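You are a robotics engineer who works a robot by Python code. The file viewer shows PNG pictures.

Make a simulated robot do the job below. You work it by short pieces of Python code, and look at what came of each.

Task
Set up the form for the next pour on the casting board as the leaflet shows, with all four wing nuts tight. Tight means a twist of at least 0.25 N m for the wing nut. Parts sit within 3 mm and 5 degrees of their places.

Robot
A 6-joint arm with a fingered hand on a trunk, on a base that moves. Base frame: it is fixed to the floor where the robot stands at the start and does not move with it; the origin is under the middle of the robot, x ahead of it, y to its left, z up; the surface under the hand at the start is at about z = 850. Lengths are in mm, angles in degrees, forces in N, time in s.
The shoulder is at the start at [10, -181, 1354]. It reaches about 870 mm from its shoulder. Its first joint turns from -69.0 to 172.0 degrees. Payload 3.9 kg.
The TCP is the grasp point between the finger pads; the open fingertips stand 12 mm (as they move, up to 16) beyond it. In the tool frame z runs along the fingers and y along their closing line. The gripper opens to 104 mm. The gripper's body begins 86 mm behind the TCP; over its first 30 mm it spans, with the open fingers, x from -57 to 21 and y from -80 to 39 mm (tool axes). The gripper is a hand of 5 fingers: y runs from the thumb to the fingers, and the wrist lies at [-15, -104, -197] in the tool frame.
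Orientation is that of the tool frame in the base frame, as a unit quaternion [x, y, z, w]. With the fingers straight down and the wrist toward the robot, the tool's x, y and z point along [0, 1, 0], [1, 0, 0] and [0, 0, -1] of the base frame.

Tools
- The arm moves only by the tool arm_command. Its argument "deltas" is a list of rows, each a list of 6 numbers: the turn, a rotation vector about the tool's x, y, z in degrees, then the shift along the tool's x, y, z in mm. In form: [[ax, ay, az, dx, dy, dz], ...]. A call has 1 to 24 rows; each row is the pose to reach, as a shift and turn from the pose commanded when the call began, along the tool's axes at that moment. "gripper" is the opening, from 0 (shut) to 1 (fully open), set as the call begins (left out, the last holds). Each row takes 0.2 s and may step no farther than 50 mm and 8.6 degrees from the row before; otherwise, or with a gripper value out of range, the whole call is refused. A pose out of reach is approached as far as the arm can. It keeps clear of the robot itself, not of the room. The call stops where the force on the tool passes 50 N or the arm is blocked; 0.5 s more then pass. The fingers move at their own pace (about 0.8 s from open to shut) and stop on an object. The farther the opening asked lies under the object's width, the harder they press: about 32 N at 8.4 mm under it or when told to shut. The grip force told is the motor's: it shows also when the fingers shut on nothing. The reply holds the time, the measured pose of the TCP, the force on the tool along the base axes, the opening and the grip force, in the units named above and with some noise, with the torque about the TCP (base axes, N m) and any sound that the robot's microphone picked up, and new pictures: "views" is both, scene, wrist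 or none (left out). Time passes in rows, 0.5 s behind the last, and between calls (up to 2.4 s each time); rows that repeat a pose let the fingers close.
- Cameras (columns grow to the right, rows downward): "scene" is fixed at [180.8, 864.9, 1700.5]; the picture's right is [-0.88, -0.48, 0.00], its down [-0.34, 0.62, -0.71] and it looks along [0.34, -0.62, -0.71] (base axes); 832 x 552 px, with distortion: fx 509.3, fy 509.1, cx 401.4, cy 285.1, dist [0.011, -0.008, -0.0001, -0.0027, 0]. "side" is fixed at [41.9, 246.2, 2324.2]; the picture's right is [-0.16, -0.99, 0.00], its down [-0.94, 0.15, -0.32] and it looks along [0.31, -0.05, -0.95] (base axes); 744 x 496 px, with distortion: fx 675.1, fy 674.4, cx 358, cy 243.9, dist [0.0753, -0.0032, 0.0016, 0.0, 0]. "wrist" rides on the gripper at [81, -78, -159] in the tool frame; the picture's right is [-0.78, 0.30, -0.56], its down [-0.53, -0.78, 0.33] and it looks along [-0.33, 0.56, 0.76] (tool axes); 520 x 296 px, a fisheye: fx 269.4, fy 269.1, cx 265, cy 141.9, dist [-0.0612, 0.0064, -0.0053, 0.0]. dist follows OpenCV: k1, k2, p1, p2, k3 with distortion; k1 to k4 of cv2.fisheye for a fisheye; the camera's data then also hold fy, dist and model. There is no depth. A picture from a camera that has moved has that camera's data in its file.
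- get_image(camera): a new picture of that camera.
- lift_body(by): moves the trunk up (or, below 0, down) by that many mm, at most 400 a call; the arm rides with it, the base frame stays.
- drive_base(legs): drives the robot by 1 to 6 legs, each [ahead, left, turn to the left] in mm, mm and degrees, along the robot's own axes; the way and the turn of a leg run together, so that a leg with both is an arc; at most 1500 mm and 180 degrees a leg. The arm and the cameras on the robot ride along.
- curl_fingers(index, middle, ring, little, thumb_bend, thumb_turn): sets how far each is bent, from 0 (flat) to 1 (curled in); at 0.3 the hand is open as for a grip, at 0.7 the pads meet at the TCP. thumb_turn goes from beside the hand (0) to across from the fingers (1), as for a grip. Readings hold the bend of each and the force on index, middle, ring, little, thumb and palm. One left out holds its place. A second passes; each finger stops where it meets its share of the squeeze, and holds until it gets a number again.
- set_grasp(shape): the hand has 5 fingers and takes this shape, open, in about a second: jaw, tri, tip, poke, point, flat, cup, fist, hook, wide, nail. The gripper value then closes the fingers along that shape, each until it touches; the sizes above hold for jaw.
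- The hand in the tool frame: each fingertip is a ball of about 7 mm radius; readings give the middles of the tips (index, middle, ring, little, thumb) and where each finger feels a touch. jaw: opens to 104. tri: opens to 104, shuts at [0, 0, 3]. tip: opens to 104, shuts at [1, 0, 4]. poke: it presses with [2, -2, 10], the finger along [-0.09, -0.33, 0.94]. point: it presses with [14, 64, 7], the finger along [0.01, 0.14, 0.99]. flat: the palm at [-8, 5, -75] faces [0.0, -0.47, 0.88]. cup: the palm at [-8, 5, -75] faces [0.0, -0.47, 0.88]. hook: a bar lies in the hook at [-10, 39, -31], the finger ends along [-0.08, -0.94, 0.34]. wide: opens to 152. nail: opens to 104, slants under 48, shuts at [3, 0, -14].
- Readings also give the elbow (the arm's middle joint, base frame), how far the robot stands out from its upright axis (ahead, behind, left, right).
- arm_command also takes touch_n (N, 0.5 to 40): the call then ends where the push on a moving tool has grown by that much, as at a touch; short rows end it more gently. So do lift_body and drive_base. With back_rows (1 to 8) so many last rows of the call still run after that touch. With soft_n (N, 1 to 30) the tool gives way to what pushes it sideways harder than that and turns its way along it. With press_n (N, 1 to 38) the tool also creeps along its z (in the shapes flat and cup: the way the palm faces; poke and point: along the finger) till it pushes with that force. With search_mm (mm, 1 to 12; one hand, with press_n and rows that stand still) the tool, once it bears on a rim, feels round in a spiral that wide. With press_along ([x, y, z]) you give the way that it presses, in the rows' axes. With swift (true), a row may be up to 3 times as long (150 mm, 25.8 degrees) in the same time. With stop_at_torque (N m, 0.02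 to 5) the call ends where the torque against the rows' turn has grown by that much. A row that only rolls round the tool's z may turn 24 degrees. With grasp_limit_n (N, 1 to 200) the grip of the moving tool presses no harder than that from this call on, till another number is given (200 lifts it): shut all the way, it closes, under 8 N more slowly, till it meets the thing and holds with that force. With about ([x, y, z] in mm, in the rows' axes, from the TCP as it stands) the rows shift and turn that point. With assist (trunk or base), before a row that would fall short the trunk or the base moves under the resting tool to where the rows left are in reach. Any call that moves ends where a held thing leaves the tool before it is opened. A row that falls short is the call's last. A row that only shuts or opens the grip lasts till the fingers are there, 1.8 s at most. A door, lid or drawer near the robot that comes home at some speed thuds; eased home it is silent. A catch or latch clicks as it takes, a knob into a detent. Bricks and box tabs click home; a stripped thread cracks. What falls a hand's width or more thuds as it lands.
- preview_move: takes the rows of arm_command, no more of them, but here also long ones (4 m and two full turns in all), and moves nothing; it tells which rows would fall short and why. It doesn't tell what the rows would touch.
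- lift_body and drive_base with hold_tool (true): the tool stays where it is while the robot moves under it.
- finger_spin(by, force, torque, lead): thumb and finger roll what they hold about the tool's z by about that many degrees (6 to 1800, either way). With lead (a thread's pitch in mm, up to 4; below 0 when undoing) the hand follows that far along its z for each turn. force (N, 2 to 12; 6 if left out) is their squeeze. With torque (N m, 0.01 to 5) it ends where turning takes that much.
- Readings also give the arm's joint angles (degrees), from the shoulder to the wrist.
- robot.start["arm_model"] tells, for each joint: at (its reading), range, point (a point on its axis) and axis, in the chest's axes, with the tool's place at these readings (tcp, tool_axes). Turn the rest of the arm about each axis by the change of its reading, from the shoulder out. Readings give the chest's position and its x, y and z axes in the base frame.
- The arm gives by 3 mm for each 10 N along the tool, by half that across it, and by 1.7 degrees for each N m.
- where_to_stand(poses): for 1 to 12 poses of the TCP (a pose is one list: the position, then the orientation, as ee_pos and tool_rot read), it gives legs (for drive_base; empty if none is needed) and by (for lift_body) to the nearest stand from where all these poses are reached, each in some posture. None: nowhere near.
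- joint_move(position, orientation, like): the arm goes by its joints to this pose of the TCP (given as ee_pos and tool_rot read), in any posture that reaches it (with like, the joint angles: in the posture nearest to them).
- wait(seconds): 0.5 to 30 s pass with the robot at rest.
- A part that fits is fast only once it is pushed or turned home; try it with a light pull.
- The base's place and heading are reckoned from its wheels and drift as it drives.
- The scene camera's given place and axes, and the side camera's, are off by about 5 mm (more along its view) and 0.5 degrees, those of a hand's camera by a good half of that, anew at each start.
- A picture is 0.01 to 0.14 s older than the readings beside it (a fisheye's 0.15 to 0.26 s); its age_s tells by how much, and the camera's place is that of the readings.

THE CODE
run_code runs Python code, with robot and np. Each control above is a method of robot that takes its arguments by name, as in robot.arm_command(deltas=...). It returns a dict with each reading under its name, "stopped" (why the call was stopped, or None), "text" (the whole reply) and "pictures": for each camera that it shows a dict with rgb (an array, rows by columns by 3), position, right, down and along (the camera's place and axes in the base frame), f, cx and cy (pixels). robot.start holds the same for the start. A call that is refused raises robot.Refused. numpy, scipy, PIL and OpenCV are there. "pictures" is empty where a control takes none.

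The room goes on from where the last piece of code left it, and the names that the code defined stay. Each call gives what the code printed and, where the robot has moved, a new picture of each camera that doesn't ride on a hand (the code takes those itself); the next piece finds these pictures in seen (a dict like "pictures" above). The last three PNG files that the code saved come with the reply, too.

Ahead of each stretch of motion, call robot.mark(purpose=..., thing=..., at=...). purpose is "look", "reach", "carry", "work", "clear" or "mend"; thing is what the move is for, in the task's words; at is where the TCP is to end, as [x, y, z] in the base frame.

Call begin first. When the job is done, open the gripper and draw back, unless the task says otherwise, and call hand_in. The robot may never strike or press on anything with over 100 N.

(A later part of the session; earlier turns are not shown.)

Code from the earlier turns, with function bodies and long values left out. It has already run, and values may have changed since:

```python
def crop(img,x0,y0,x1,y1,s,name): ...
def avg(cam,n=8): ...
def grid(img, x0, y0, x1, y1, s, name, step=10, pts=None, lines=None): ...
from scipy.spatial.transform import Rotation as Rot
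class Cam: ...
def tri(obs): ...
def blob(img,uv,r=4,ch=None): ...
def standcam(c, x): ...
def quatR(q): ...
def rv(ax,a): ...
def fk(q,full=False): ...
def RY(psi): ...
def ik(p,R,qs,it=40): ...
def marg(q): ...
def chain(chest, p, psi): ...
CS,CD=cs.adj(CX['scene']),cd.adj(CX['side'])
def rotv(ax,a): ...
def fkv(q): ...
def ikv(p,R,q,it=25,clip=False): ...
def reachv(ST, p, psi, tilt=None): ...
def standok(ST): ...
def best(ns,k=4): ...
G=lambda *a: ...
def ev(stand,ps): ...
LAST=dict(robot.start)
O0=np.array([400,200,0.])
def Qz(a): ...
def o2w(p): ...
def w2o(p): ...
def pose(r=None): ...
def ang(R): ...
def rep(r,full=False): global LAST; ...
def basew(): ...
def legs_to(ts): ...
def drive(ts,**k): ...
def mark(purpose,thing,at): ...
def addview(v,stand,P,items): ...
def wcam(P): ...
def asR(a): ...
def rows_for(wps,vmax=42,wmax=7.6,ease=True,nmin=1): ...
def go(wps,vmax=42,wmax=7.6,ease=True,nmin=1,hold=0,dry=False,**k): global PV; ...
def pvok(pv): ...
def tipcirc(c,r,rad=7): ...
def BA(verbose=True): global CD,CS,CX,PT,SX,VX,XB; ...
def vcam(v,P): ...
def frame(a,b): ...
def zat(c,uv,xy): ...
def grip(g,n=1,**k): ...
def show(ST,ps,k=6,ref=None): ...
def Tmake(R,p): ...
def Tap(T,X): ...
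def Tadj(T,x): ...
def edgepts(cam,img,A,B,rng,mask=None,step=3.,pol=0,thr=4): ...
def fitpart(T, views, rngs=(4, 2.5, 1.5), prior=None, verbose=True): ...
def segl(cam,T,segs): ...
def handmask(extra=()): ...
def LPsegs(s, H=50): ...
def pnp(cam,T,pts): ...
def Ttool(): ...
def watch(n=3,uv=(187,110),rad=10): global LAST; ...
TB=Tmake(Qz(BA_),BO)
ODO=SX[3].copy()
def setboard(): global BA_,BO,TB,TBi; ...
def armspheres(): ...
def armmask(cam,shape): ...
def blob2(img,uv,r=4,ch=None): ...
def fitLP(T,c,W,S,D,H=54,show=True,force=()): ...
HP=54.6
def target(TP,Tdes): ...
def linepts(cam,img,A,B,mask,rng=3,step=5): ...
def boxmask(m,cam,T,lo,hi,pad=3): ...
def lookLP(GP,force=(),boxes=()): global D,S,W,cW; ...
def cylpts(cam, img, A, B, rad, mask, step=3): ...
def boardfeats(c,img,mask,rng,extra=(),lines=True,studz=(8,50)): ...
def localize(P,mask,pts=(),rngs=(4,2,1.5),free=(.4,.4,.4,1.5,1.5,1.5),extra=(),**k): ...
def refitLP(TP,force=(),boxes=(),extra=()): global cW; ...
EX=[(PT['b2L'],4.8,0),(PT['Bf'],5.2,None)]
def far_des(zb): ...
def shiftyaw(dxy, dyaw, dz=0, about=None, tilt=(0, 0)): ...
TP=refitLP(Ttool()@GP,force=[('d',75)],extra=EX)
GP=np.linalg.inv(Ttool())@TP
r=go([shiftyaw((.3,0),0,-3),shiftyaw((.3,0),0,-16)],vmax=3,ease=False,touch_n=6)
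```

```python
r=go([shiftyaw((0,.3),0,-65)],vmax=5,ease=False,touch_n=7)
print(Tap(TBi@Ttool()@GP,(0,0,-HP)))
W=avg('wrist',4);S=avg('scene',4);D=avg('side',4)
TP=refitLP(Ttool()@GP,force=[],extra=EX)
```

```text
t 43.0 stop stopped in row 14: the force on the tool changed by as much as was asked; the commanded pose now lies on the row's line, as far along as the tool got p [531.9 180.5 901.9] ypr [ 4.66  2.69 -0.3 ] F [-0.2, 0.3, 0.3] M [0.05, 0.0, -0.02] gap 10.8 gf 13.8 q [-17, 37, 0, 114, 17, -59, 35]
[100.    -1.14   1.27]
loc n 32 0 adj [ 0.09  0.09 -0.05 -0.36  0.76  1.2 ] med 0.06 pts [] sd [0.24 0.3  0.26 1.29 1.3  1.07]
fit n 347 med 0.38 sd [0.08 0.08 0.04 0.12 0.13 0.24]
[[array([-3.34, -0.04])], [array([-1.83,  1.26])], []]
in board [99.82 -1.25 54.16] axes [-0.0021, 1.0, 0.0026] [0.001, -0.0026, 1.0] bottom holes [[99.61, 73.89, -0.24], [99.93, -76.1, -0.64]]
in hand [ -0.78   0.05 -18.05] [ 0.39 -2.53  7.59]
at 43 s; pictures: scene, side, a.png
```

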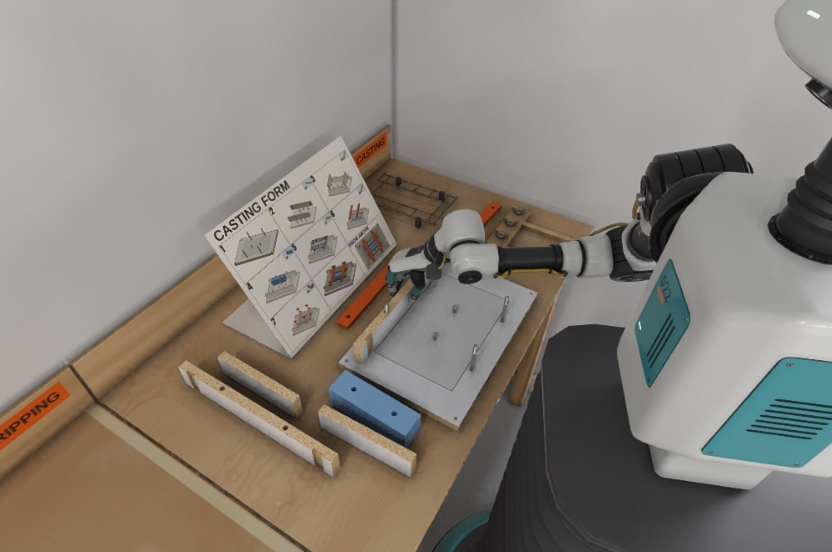

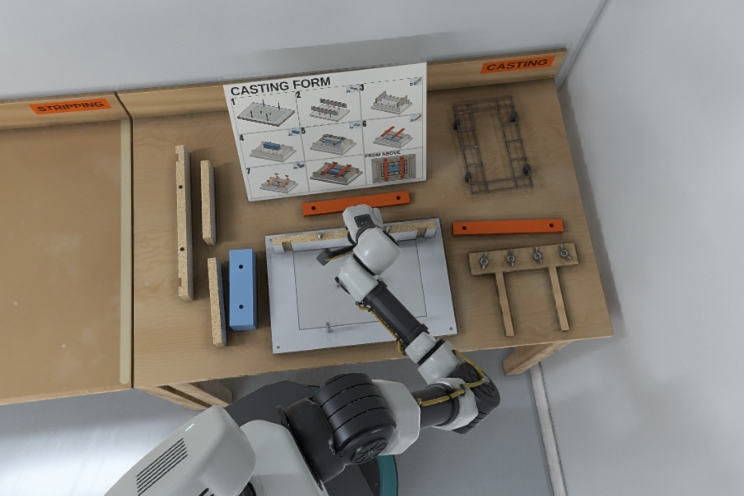

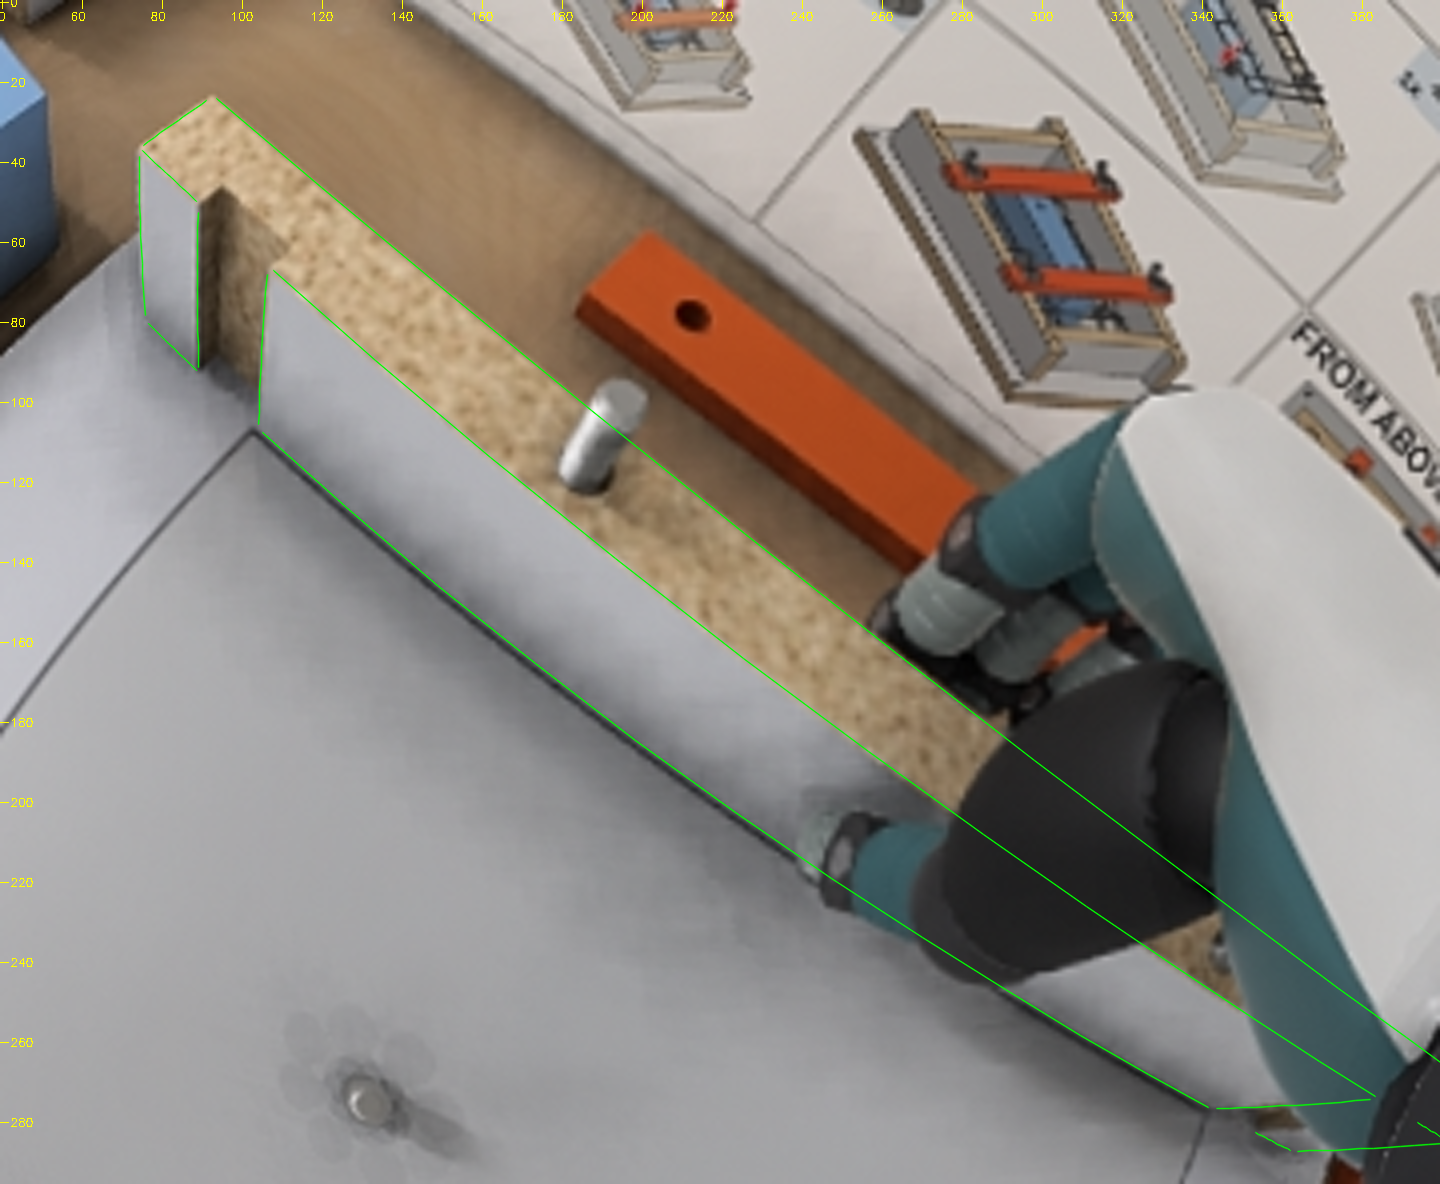

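```python
p,R=pose(); mark('clear','long panel',p+[0,0,60])
grip(36/104)
c2=(PT['L2f']+PT['L2n'])/2; mark('reach','long panel',(c2[0],c2[1],882))
r=go([(p+[0,0,45],R),(p+[4,25,78],10),((585,390,990),50),((c2[0]-3,c2[1]-8,955),88),((c2[0],c2[1],940),90.5)],hold=1)
W=avg('wrist',6)
grid(W['rgb'],0,0,520,296,2.8,'a.png',step=20,pts=wcam(W).proj(np.array([PT[n] for n in PT if not n.startswith('L1')])))
```

```text
t 44.4 stop None p [532.  180.3 902.2] ypr [ 4.75  2.69 -0.3 ] F [-0.3, -0.6, -0.1] M [0.03, 0.05, 0.01] gap 34.4 gf 0.0 q [-17, 37, 0, 114, 17, -58, 35]
[[5.5, 25.4, 4.1], [-12.0, 25.4, 4.1], [-27.2, 25.2, 0.6], [-41.7, 26.5, -11.7], [-0.2, -25.8, 2.1]] [0.1, 0.0, 0.0, 0.0, 0.0, 0.1]
t 48.6 stop None p [640.  552.4 942.4] ypr [90.07  0.23  0.23] F [0.3, -0.1, 0.0] M [-0.02, 0.04, 0.0] gap 34.4 gf 0.1 q [48, -6, 0, 51, 30, -84, -66]
at 49 s; pictures: scene, side, a.png
```

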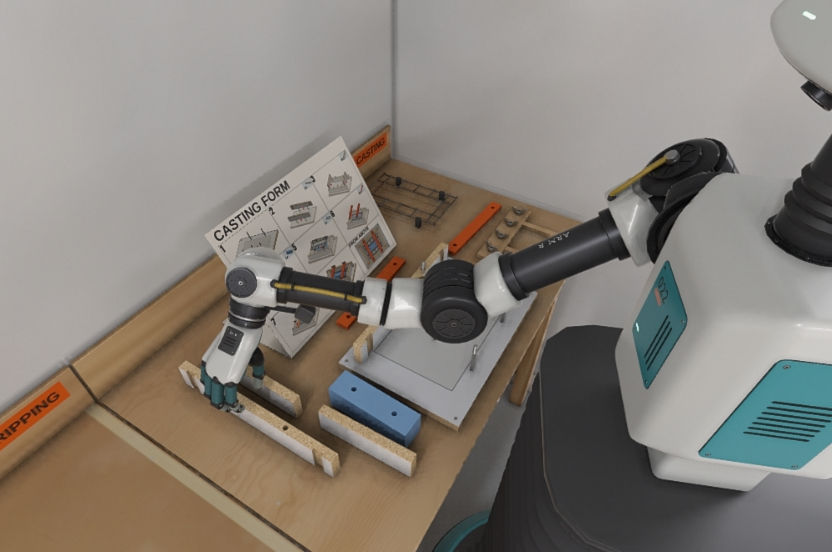

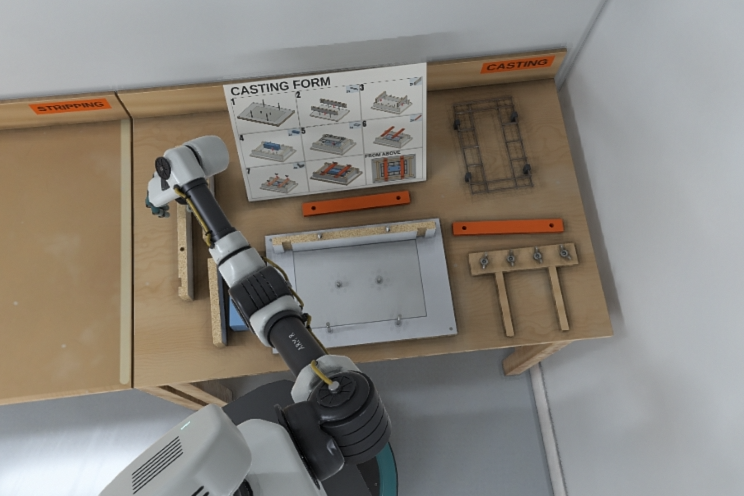

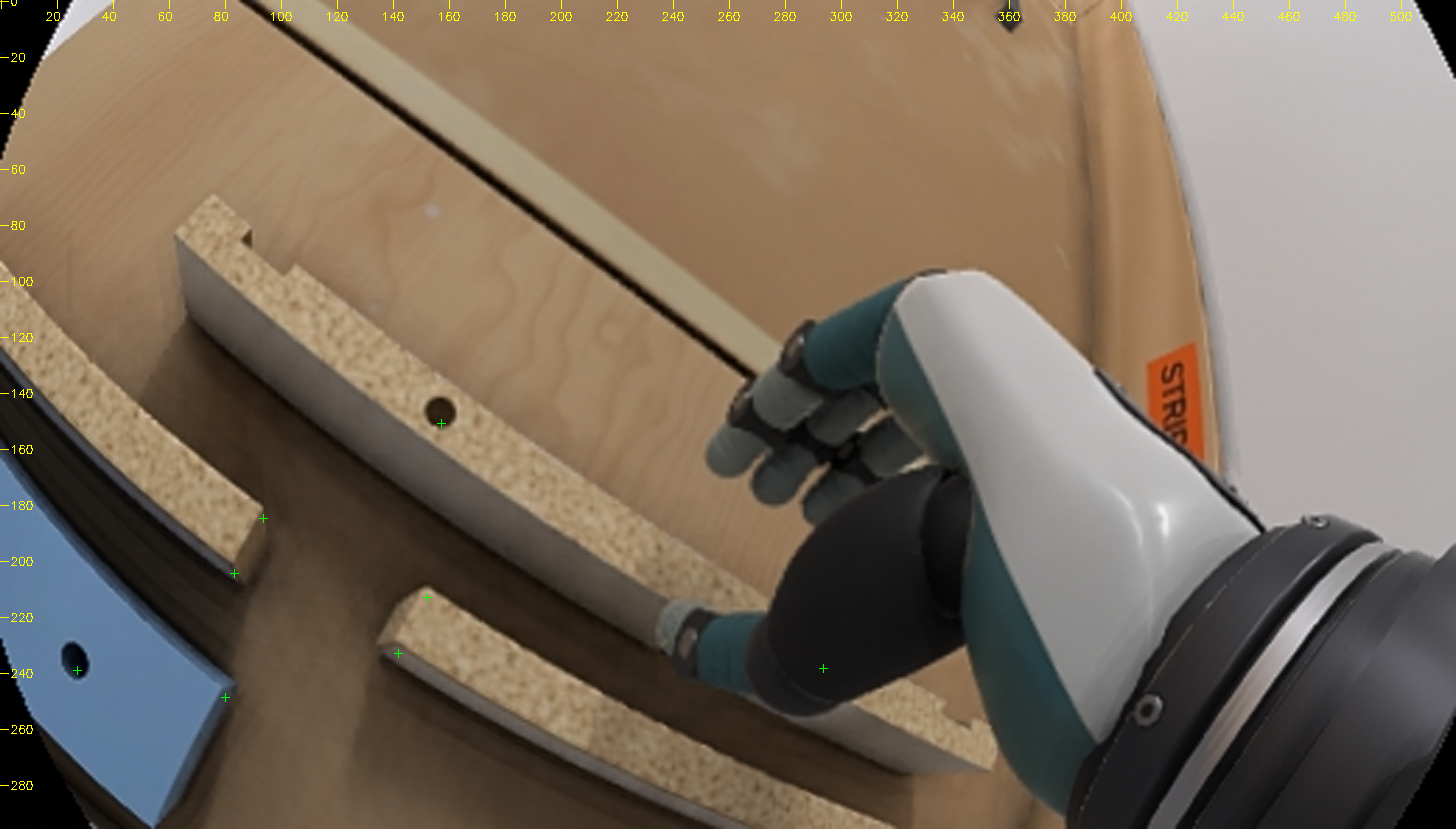

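```python
o,Rm=frame('L2f','L2n'); TL2=Tmake(Rm.T,o); c=wcam(W)
hole=blob2(W['rgb'],(157,146.5),8)
Tq=fitpart(TL2,[dict(cam=c,img=W['rgb'],mask=handmask([[(234,210),(270,215),(300,240),(290,258),(234,245)]]),segs=LPsegs(-1,HP),pts=[((-75,0,0),hole,.1)])],rngs=(6,3,1.5),prior=np.array([.2,.2,1,4,4,1]))
print(Tq[:3,3]-TL2[:3,3],np.degrees(np.arctan2(Tq[1,0],Tq[0,0])))
grid(W['rgb'],0,55,260,296,5,'a.png',lines=segl(c,Tq,LPsegs(-1,HP)))
```

```text
fit n 253 med 0.2 sd [0.08 0.16 0.06 0.41 0.2  0.52]
[ 2.38 -1.34  9.61] -3.135275915490244
at 49 s; pictures: a.png
```

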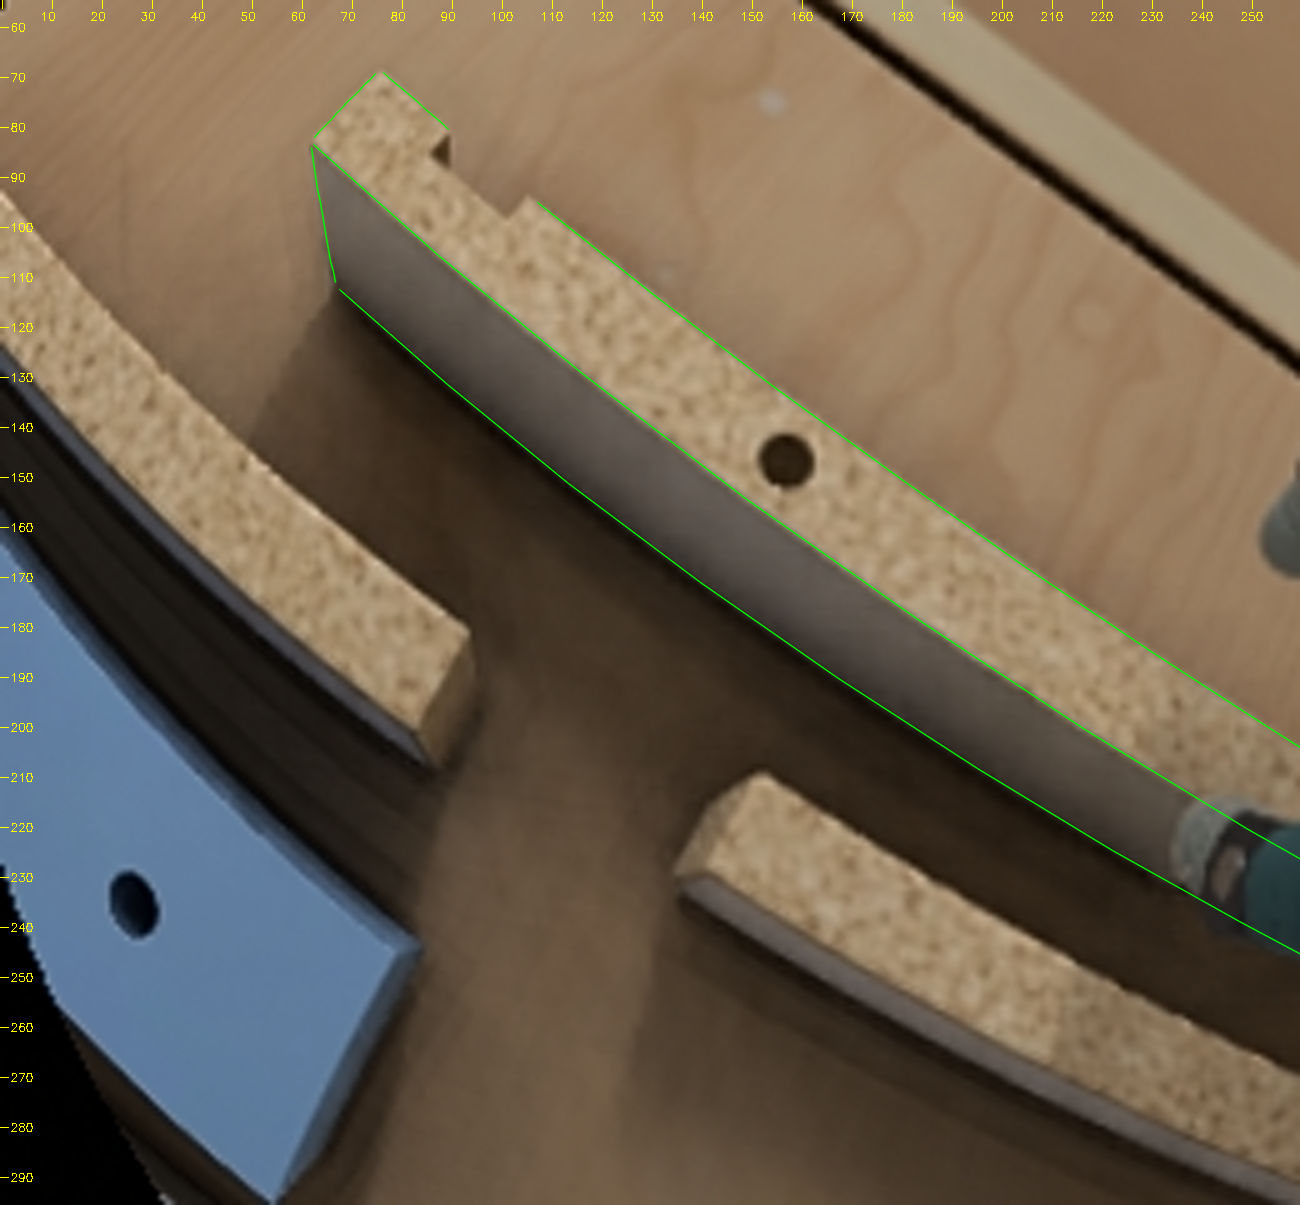

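```python
d1=c.onz(hole,PT['L2n'][2])-PT['L2n']; d2=c.onz(blob2(W['rgb'],(26.5,235.5),9),PT['Bf'][2])-PT['Bf']; print(d1,d2)
t=c2+d1
go([((t[0],t[1],910),90.5),((t[0],t[1],881),90.5)],vmax=25)
r=grip(0,grasp_limit_n=14)
W=avg('wrist',4)
grid(W['rgb'],0,0,520,296,2.8,'a.png',step=20)
```

```text
[-1.79  2.7   0.  ] [-1.65  1.96  0.  ]
t 50.0 stop None p [636.9 557.9 881.2] ypr [90.65 -0.23 -0.46] F [0.4, 0.5, -0.5] M [-0.02, -0.02, -0.03] gap 34.4 gf 0.1 q [51, -6, 0, 34, 32, -71, -74]
t 51.5 stop None p [636.7 558.1 881.3] ypr [90.76 -0.23 -0.46] F [-1.1, 0.4, -0.3] M [0.02, -0.01, 0.03] gap 14.8 gf 13.5 q [51, -6, 0, 34, 32, -71, -74]
[[6.4, 10.3, 3.7], [-10.6, 8.7, 4.0], [-26.8, 7.2, 1.6], [-42.7, 7.7, -11.9], [-0.2, -21.4, 3.7]] [2.3, 0.8, 2.1, 0.0, 4.8, 0.1]
at 51 s; pictures: scene, side, a.png
```

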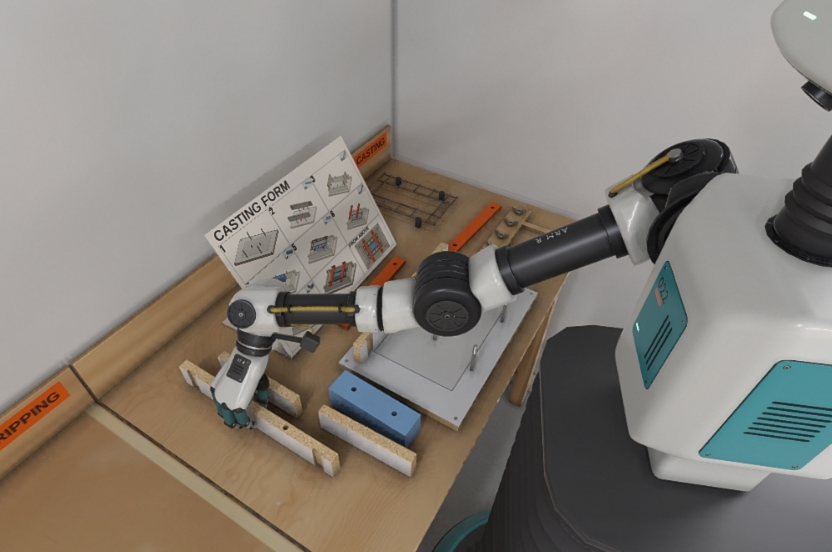

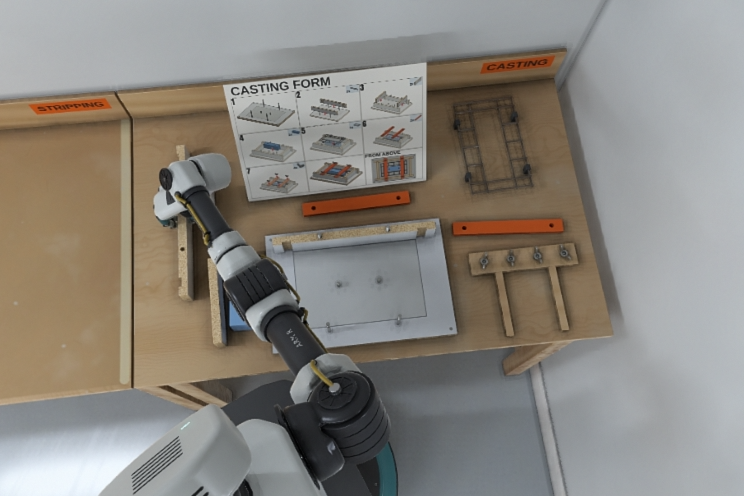

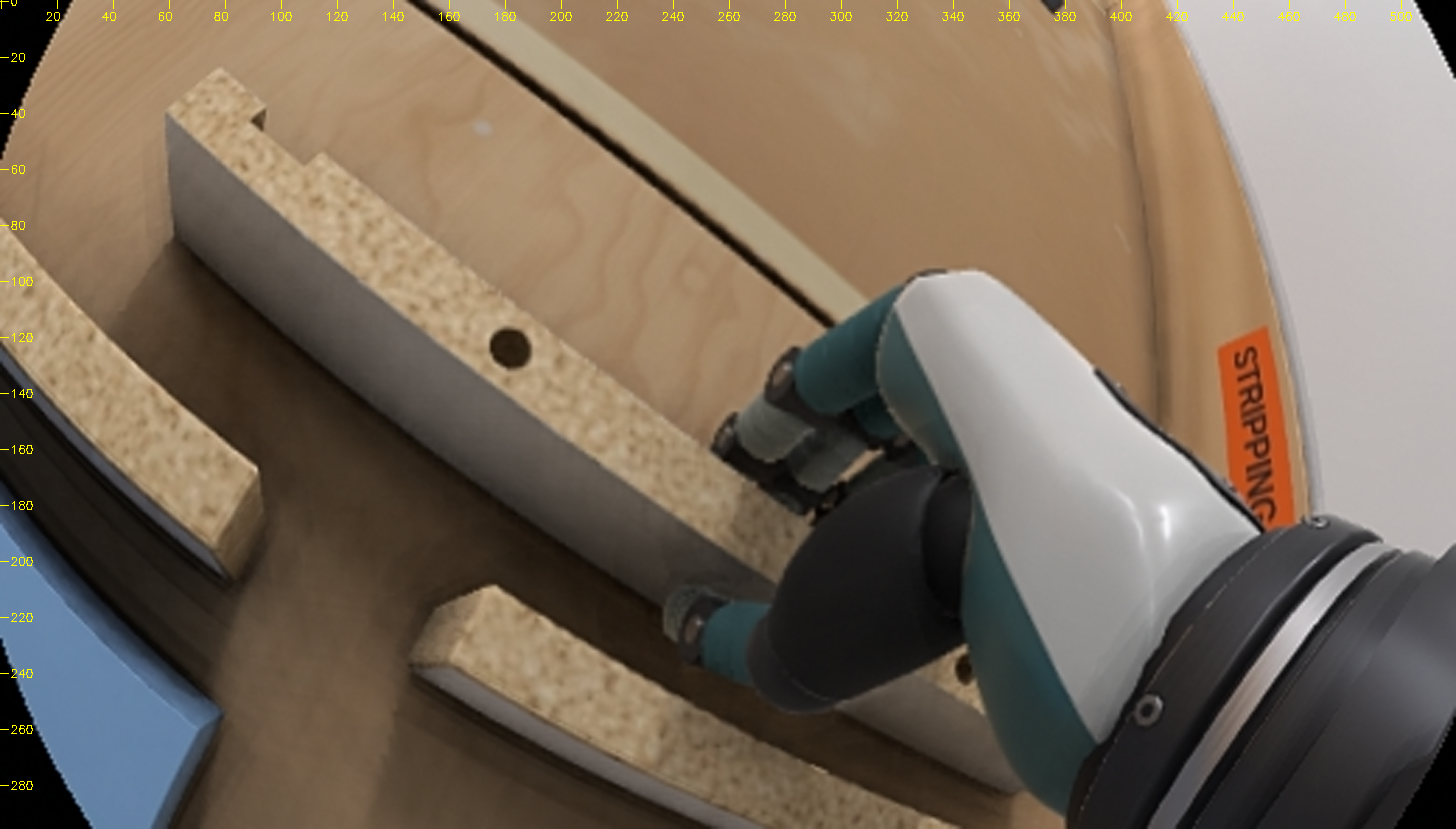

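```python
def segd(P,a,b):
    t=np.clip((P-a)@(b-a)/((b-a)@(b-a)),0,1); return np.linalg.norm(P-a-np.outer(t,b-a),axis=1).min()
def simpath(wps,part=None,base=None,start=None,q=None,dz=None):
    # joint path and clearances by my own arm model (nothing moves)
    base=basew() if base is None else base; q=np.array(LAST['joint angles'] if q is None else q,float); dz=LAST['chest position'][2]-1353.5 if dz is None else dz
    Tc=Tmake(Qz(base[2]),[base[0],base[1],0])@Tmake(np.eye(3),[-27,0,1353.5+dz-5]); Ti=np.linalg.inv(Tc)
    p0,Ra=pose() if start is None else (np.array(start[0],float),asR(start[1]))
    out=[];last=(p0,Ra)
    for p,a in wps:
        R=asR(a); v=Rot.from_matrix(R@last[1].T).as_rotvec()
        for s in (.25,.5,.75,1):
            pp=last[0]+s*(np.array(p)-last[0]); RR=Rot.from_rotvec(v*s).as_matrix()@last[1]
            q,ok=ik(Tap(Ti,pp),Ti[:3,:3]@RR,q); _,_,pts,_=fk(q,True); pts=Tap(Tc,pts); d=-1
            if part is not None:
                P=Tap(Tmake(RR,pp),part); d=min(segd(P,pts[1],pts[2]),segd(P,pts[2],pts[4]))
            if s in(.5,1): print(pp.round(0),round(ang(RR)[0]),ok,q.round(0).astype(int).tolist(),'m',round(marg(q)),'elbow',pts[2].round(0),'part-link',round(d))
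        last=(np.array(p,float),R)
    return q
PL=np.array([(x,0,z) for x in np.linspace(-180,180,13) for z in(-19,36)])
r=rep(robot.wait(seconds=0.5)); print(r['finger forces'],r['fingertips'])
p,R=pose()
q=simpath([((p[0],p[1],940),R),((600,530,990),75)],PL)
b0=basew(); b1=np.array([-140,500,8.]); rel=Qz(-b0[2])@(np.array([600,530,990])-[b0[0],b0[1],0]); p1=Qz(b1[2])@rel+[b1[0],b1[1],0]; print(p1)
q=simpath([((380,340,1000),35),((333,191,1000),3),((333,191,900),3)],PL,b1,(p1,75+b1[2]-b0[2]),q)
```

```text
t 52.0 stop None p [636.7 557.9 881.5] ypr [90.87 -0.11 -0.46] F [0.2, 0.3, 0.9] M [0.0, 0.03, 0.08] gap 9.7 gf 13.7 q [51, -6, 0, 33, 32, -72, -74]
[7.4, 3.5, 2.3, 0.8, 13.7, 0.0] [[6.3, 9.0, 3.6], [-12.1, 9.4, 4.0], [-28.4, 6.7, 1.1], [-43.2, 5.9, -12.2], [0.2, -20.2, 3.1]]
[637. 558. 911.] 91 True [47, -6, 0, 47, 30, -80, -69] m 17 elbow [ 351.  375. 1148.] part-link 207
[637. 558. 940.] 91 True [46, -6, 0, 54, 30, -85, -66] m 17 elbow [ 348.  376. 1145.] part-link 207
[618. 544. 965.] 83 True [39, -7, 0, 72, 26, -90, -55] m 16 elbow [ 318.  370. 1113.] part-link 207
[600. 530. 990.] 75 True [34, -8, 0, 85, 22, -94, -46] m 15 elbow [ 294.  368. 1094.] part-link 206
[425.7  494.69 990.  ]
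[403. 417. 995.] 49 True [25, 0, 0, 100, 24, -95, -33] m 20 elbow [  61.  345. 1063.] part-link 205
[ 380.  340. 1000.] 35 True [17, 12, 0, 111, 28, -92, -17] m 23 elbow [  26.  271. 1050.] part-link 206
[ 356.  266. 1000.] 19 True [7, 27, 0, 117, 30, -84, 3] m 27 elbow [ -18.  187. 1061.] part-link 207
[ 333.  191. 1000.] 3 True [-5, 45, 0, 121, 31, -73, 27] m 23 elbow [ -64.   95. 1115.] part-link 207
[333. 191. 950.] 3 True [-6, 37, 0, 115, 26, -69, 21] m 29 elbow [ -75.  127. 1086.] part-link 207
[333. 191. 900.] 3 True [-6, 31, 0, 108, 22, -63, 16] m 36 elbow [ -82.  155. 1066.] part-link 207
at 52 s; pictures: scene, side
```

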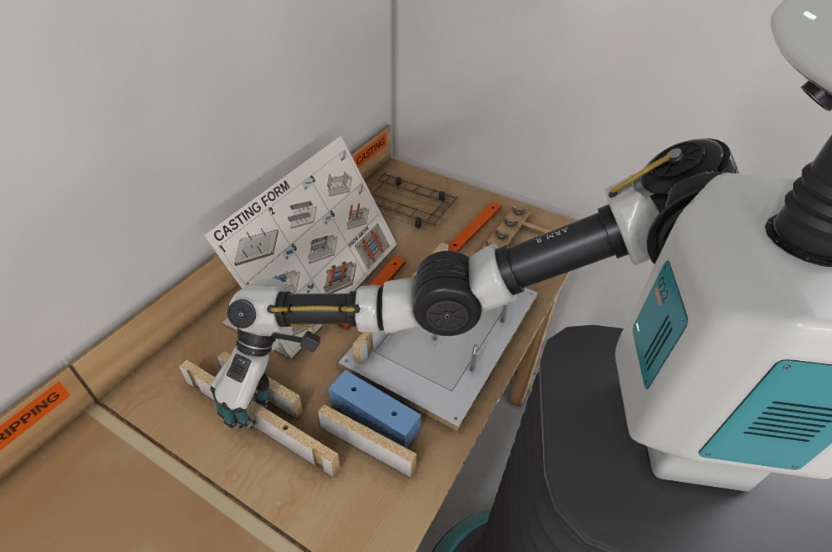

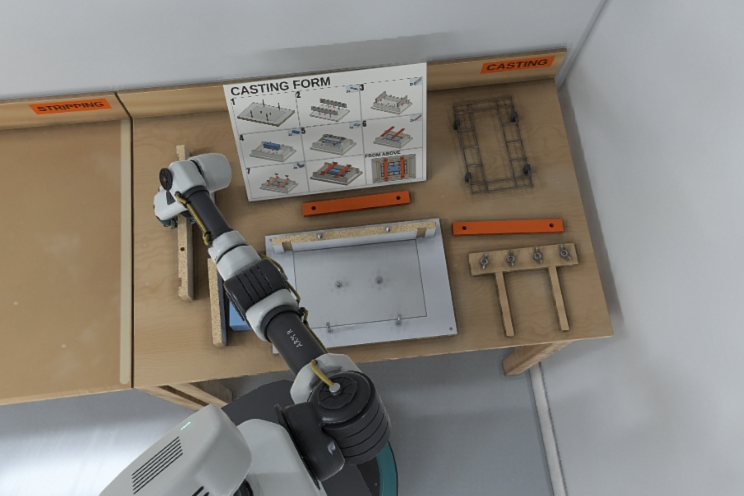

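```python
mark('carry','long panel',(333,191,900))
r=go([((p[0],p[1],925),R),((p[0]-8,p[1]-4,962),88),((600,535,995),77)]); print(r['finger forces'],r['fingertips'])
drive([(-140,500,8)])
r=go([((385,350,1003),37),((336,192,998),3)],vmax=36,wmax=6.5,hold=3); print(r['finger forces'],r['fingertips'])
W=avg('wrist',8);S=avg('scene',4);D=avg('side',4)
grid(W['rgb'],0,0,520,296,2.8,'a.png',step=20,pts=wcam(W).proj(np.array([PT[n] for n in PT if not n.startswith('L')])))
```

```text
t 53.5 stop None p [596.1 536.5 995.1] ypr [76.98 -0.21  0.14] F [0.2, 0.2, -2.4] M [0.02, 0.01, -0.04] gap 9.4 gf 14.3 q [35, -9, 0, 84, 21, -95, -47]
[8.0, 3.2, 2.4, 0.1, 13.8, 0.0] [[6.2, 10.4, 4.9], [-11.4, 8.9, 4.3], [-27.6, 6.5, 0.1], [-43.2, 5.9, -12.2], [1.1, -20.6, 2.9]]
t 55.9 stop None p [425.6 497.5 994.7] ypr [64.91  0.03  0.11] F [0.1, 0.1, -1.8] M [0.05, 0.0, -0.02] gap 8.2 gf 14.1 q [35, -9, 0, 84, 22, -95, -47]
legs [[-160.7, 123.1, -11.8]] base [-144.5   499.94    7.33]
t 58.8 stop None p [334.7 192.8 998.4] ypr [ 3.05 -0.25  0.08] F [0.6, 0.0, -3.1] M [-0.01, -0.03, 0.02] gap 8.8 gf 13.8 q [-3, 40, 0, 120, 28, -76, 23]
[7.6, 2.9, 2.8, 0.0, 13.4, 0.0] [[5.9, 8.9, 4.0], [-11.7, 9.0, 3.4], [-26.6, 6.9, 1.7], [-42.0, 6.4, -13.3], [0.0, -20.0, 2.5]]
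at 59 s; pictures: scene, side, a.png
```

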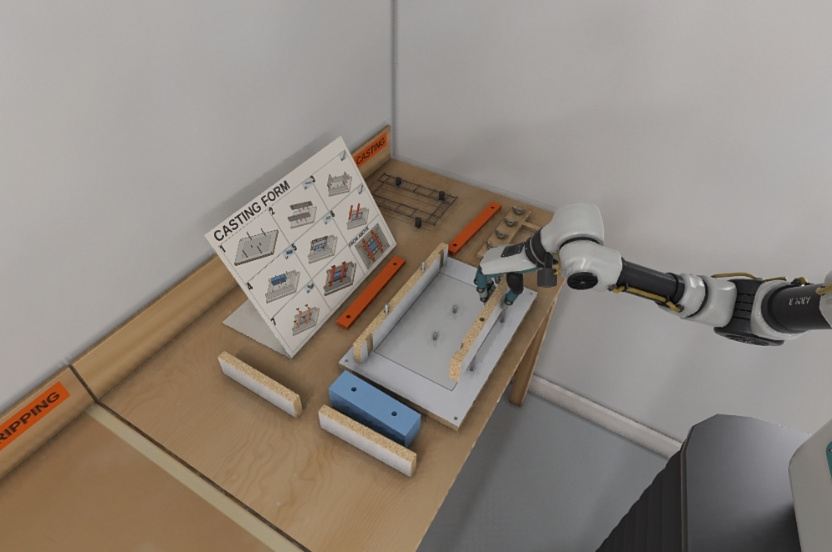

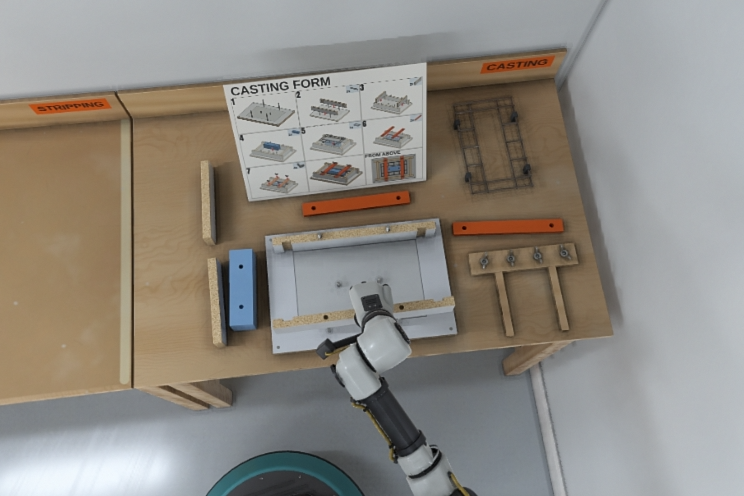

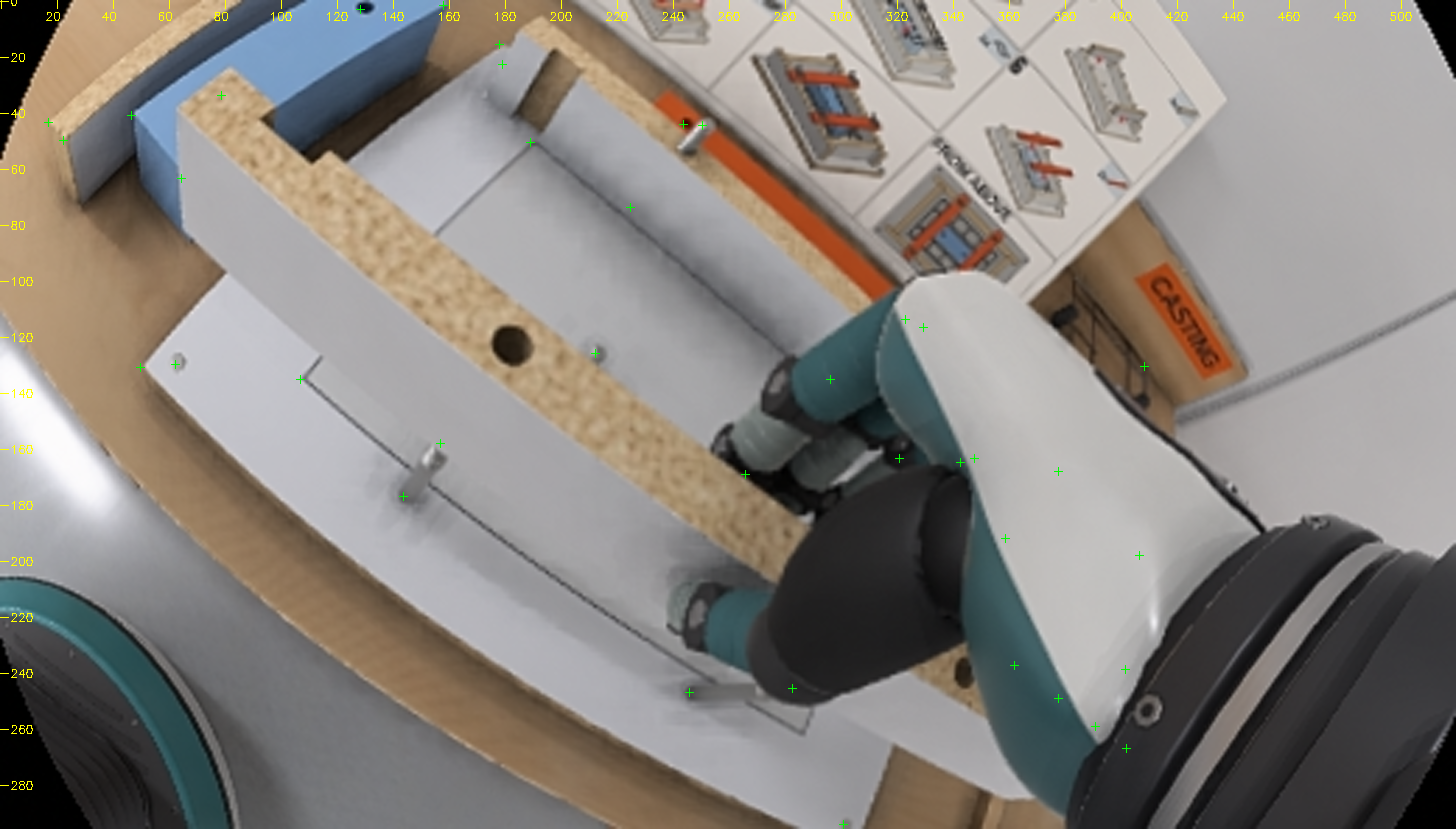

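```python
def camT(c): return Tmake(c.R.T,c.C)
def reodo(cw,P):
    global ODO
    Tr=camT(cw)@np.linalg.inv(camT(Cam(P).adj(CX['wrist']))); e=np.array(LAST['ee_pos']); pw=Tap(Tr,e); th=np.degrees(np.arctan2(Tr[1,0]-Tr[0,1],Tr[0,0]+Tr[1,1]))
    d=pw-(Qz(th)@(e-O0)+O0); ODO=np.array([d[0],d[1],th]); print('ODO',ODO,'dz',round(d[2],2))
FARBOX=(TB@Tmake(Qz(90),(99.8,-1.2,54.6)),(-180,-9,-55),(180,9,0))
G0=Tmake(np.diag([-1.,1,-1]),[0,-5,-19]); c=wcam(W)
pts=[((-180,-9,0),(63.5,37.5)),((-180,9,0),(82,23.5)),((-75,0,0),blob2(W['rgb'],(182.5,122.5),10)),((-180,-9,-HP),(65,84)),((75,0,0),(344,239.5)),((-140.2,9,0),(117.5,53))]
T,e=pnp(c,Ttool()@G0,pts); print(e)
EX=[(PT['Bf'],5.2,None)]
TP=refitLP(T,force=[('d',75),('d',-75)],boxes=[FARBOX],extra=[])
reodo(cW,W)
```

```text
[ 0.32  0.11  0.34  0.67  0.5  -0.35 -0.54 -0.94  0.12  0.15 -0.79  0.37]
loc n 51 1 adj [ 0.04  0.32  0.21 -0.25 -0.38  0.48] med 0.15 pts [array([-0.58,  0.22])] sd [0.14 0.18 0.07 0.99 0.88 0.45]
fit n 372 med 0.38 sd [0.08 0.1  0.04 0.12 0.13 0.26]
[[array([ 0.13, -1.28])], [array([-0.17, -1.04])], [array([ 0.13, -0.31]), array([ 0.  , -0.55])]]
in board [-101.04    0.94  156.24] axes [0.0185, -0.9998, 0.0109] [0.021, 0.0113, 0.9997] bottom holes [[-100.79, -74.66, 102.47], [-103.57, 75.31, 100.84]]
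in hand [ -0.92  -3.38 -23.57] [ 1.16 -0.33  5.04]
ODO [-6.15 -2.14 -0.03] dz -0.91
at 59 s; pictures: a.png
```

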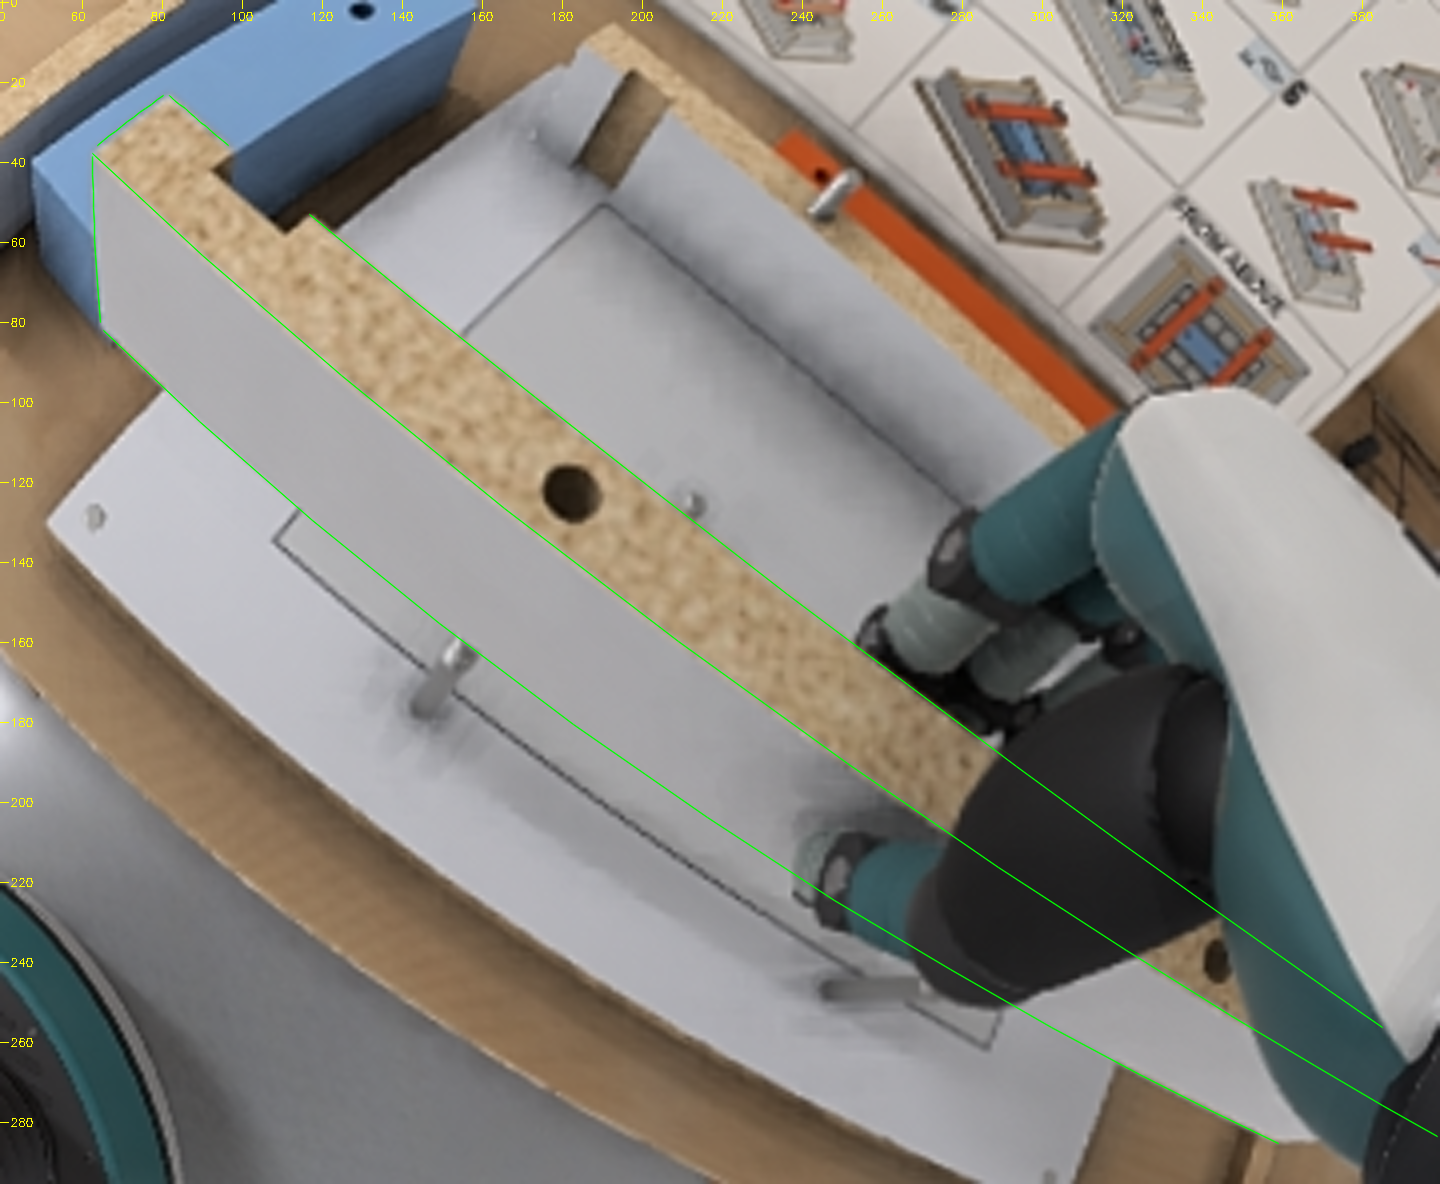

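```python
def fitLP(T,c,W,S,D,H=54.6,show=True,force=()):
    views=[]
    for nm,cam,img,m,r,sg in [('w',c,W['rgb'],handmask(),10,.12),('s',CS,S['rgb'],armmask(CS,S['rgb'].shape),3.4,.12),('d',CD,D['rgb'],armmask(CD,D['rgb'].shape),3.2,.07)]:
        pts=[]
        for hx in(75,-75):
            uv=cam.proj(Tap(T,(hx,0,0)))
            if m[int(uv[1]),int(uv[0])]==0 or (nm,hx) in force: pts.append(((hx,0,0),blob2(img,uv,r),sg))
        vis=1 if (cam.C-T[:3,3])@T[:3,1]>0 else -1
        sg_=[tuple((p[0],{9:9.3,-9:-9.3}.get(p[1],p[1]),p[2]) for p in s) for s in LPsegs(vis,H)]
        views.append(dict(cam=cam,img=img,mask=m,pts=pts,segs=sg_))
    T=fitpart(T,views,rngs=(2.5,1.5,1.5))
    print([[(v['cam'].proj(Tap(T,X))-uv) for X,uv,_ in v['pts']] for v in views])
    Tb=TBi@T; print('in board',Tb[:3,3],'axes',Tb[:3,0].round(4).tolist(),Tb[:3,2].round(4).tolist(),'bottom holes',Tap(Tb,[(75,0,-H),(-75,0,-H)]).round(2).tolist())
    Gp=np.linalg.inv(Ttool())@T; print('in hand',Gp[:3,3],np.degrees(Rot.from_matrix(Gp[:3,:3]@G0[:3,:3].T).as_rotvec()))
    if show: grid(W['rgb'],40,0,400,296,4,'a.png',step=20,lines=segl(c,T,views[0]['segs']))
    return T
FO=[('d',75),('d',-75)]
TP=fitLP(TP,cW,W,S,D,force=FO,show=False)
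GP=np.linalg.inv(Ttool())@TP
def near_des(zb): return TB@Tmake(Qz(-90),(-100,-.3,zb+HP))
go([target(TP,near_des(81))],vmax=10,wmax=2,hold=3)
def snap():
    global W,S,D; W=avg('wrist',8);S=avg('scene',4);D=avg('side',4)
snap(); TP=refitLP(Ttool()@GP,force=FO,boxes=[FARBOX])
```

```text
fit n 375 med 0.51 sd [0.08 0.1  0.04 0.09 0.13 0.26]
[[array([ 0.03, -0.51])], [array([-0.07, -0.9 ])], [array([ 0.25, -0.19]), array([ 0.14, -0.43])]]
in board [-101.19    0.7   155.69] axes [0.0186, -0.9998, 0.0107] [0.0091, 0.0108, 0.9999] bottom holes [[-100.29, -74.87, 101.9], [-103.08, 75.09, 100.3]]
in hand [ -2.04  -3.61 -23.02] [ 0.48 -0.34  5.28]
t 60.9 stop None p [337.  192.6 979.2] ypr [ 2.32  0.74 -0.55] F [-1.7, 0.0, -2.8] M [0.0, 0.0, 0.0] gap 8.8 gf 14.0 q [-3, 38, 0, 117, 26, -73, 22]
loc n 52 1 adj [ 0.2   0.1   0.13  0.88 -0.34  1.28] med 0.11 pts [array([-0.71, -0.01])] sd [0.16 0.23 0.09 1.34 0.98 0.5 ]
fit n 400 med 0.45 sd [0.07 0.1  0.04 0.09 0.13 0.26]
[[array([ 0.02, -0.52])], [array([ 0.07, -0.84])], [array([ 0.31, -0.32]), array([ 0.3 , -0.42])]]
in board [-98.65  -0.42 134.17] axes [0.0014, -1.0, -0.0051] [0.0018, -0.0051, 1.0] bottom holes [[-98.65, -75.14, 79.19], [-98.85, 74.86, 79.95]]
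in hand [ -1.9   -3.17 -20.76] [ 0.64 -0.45  5.29]
at 61 s; pictures: scene, side, a.png
```

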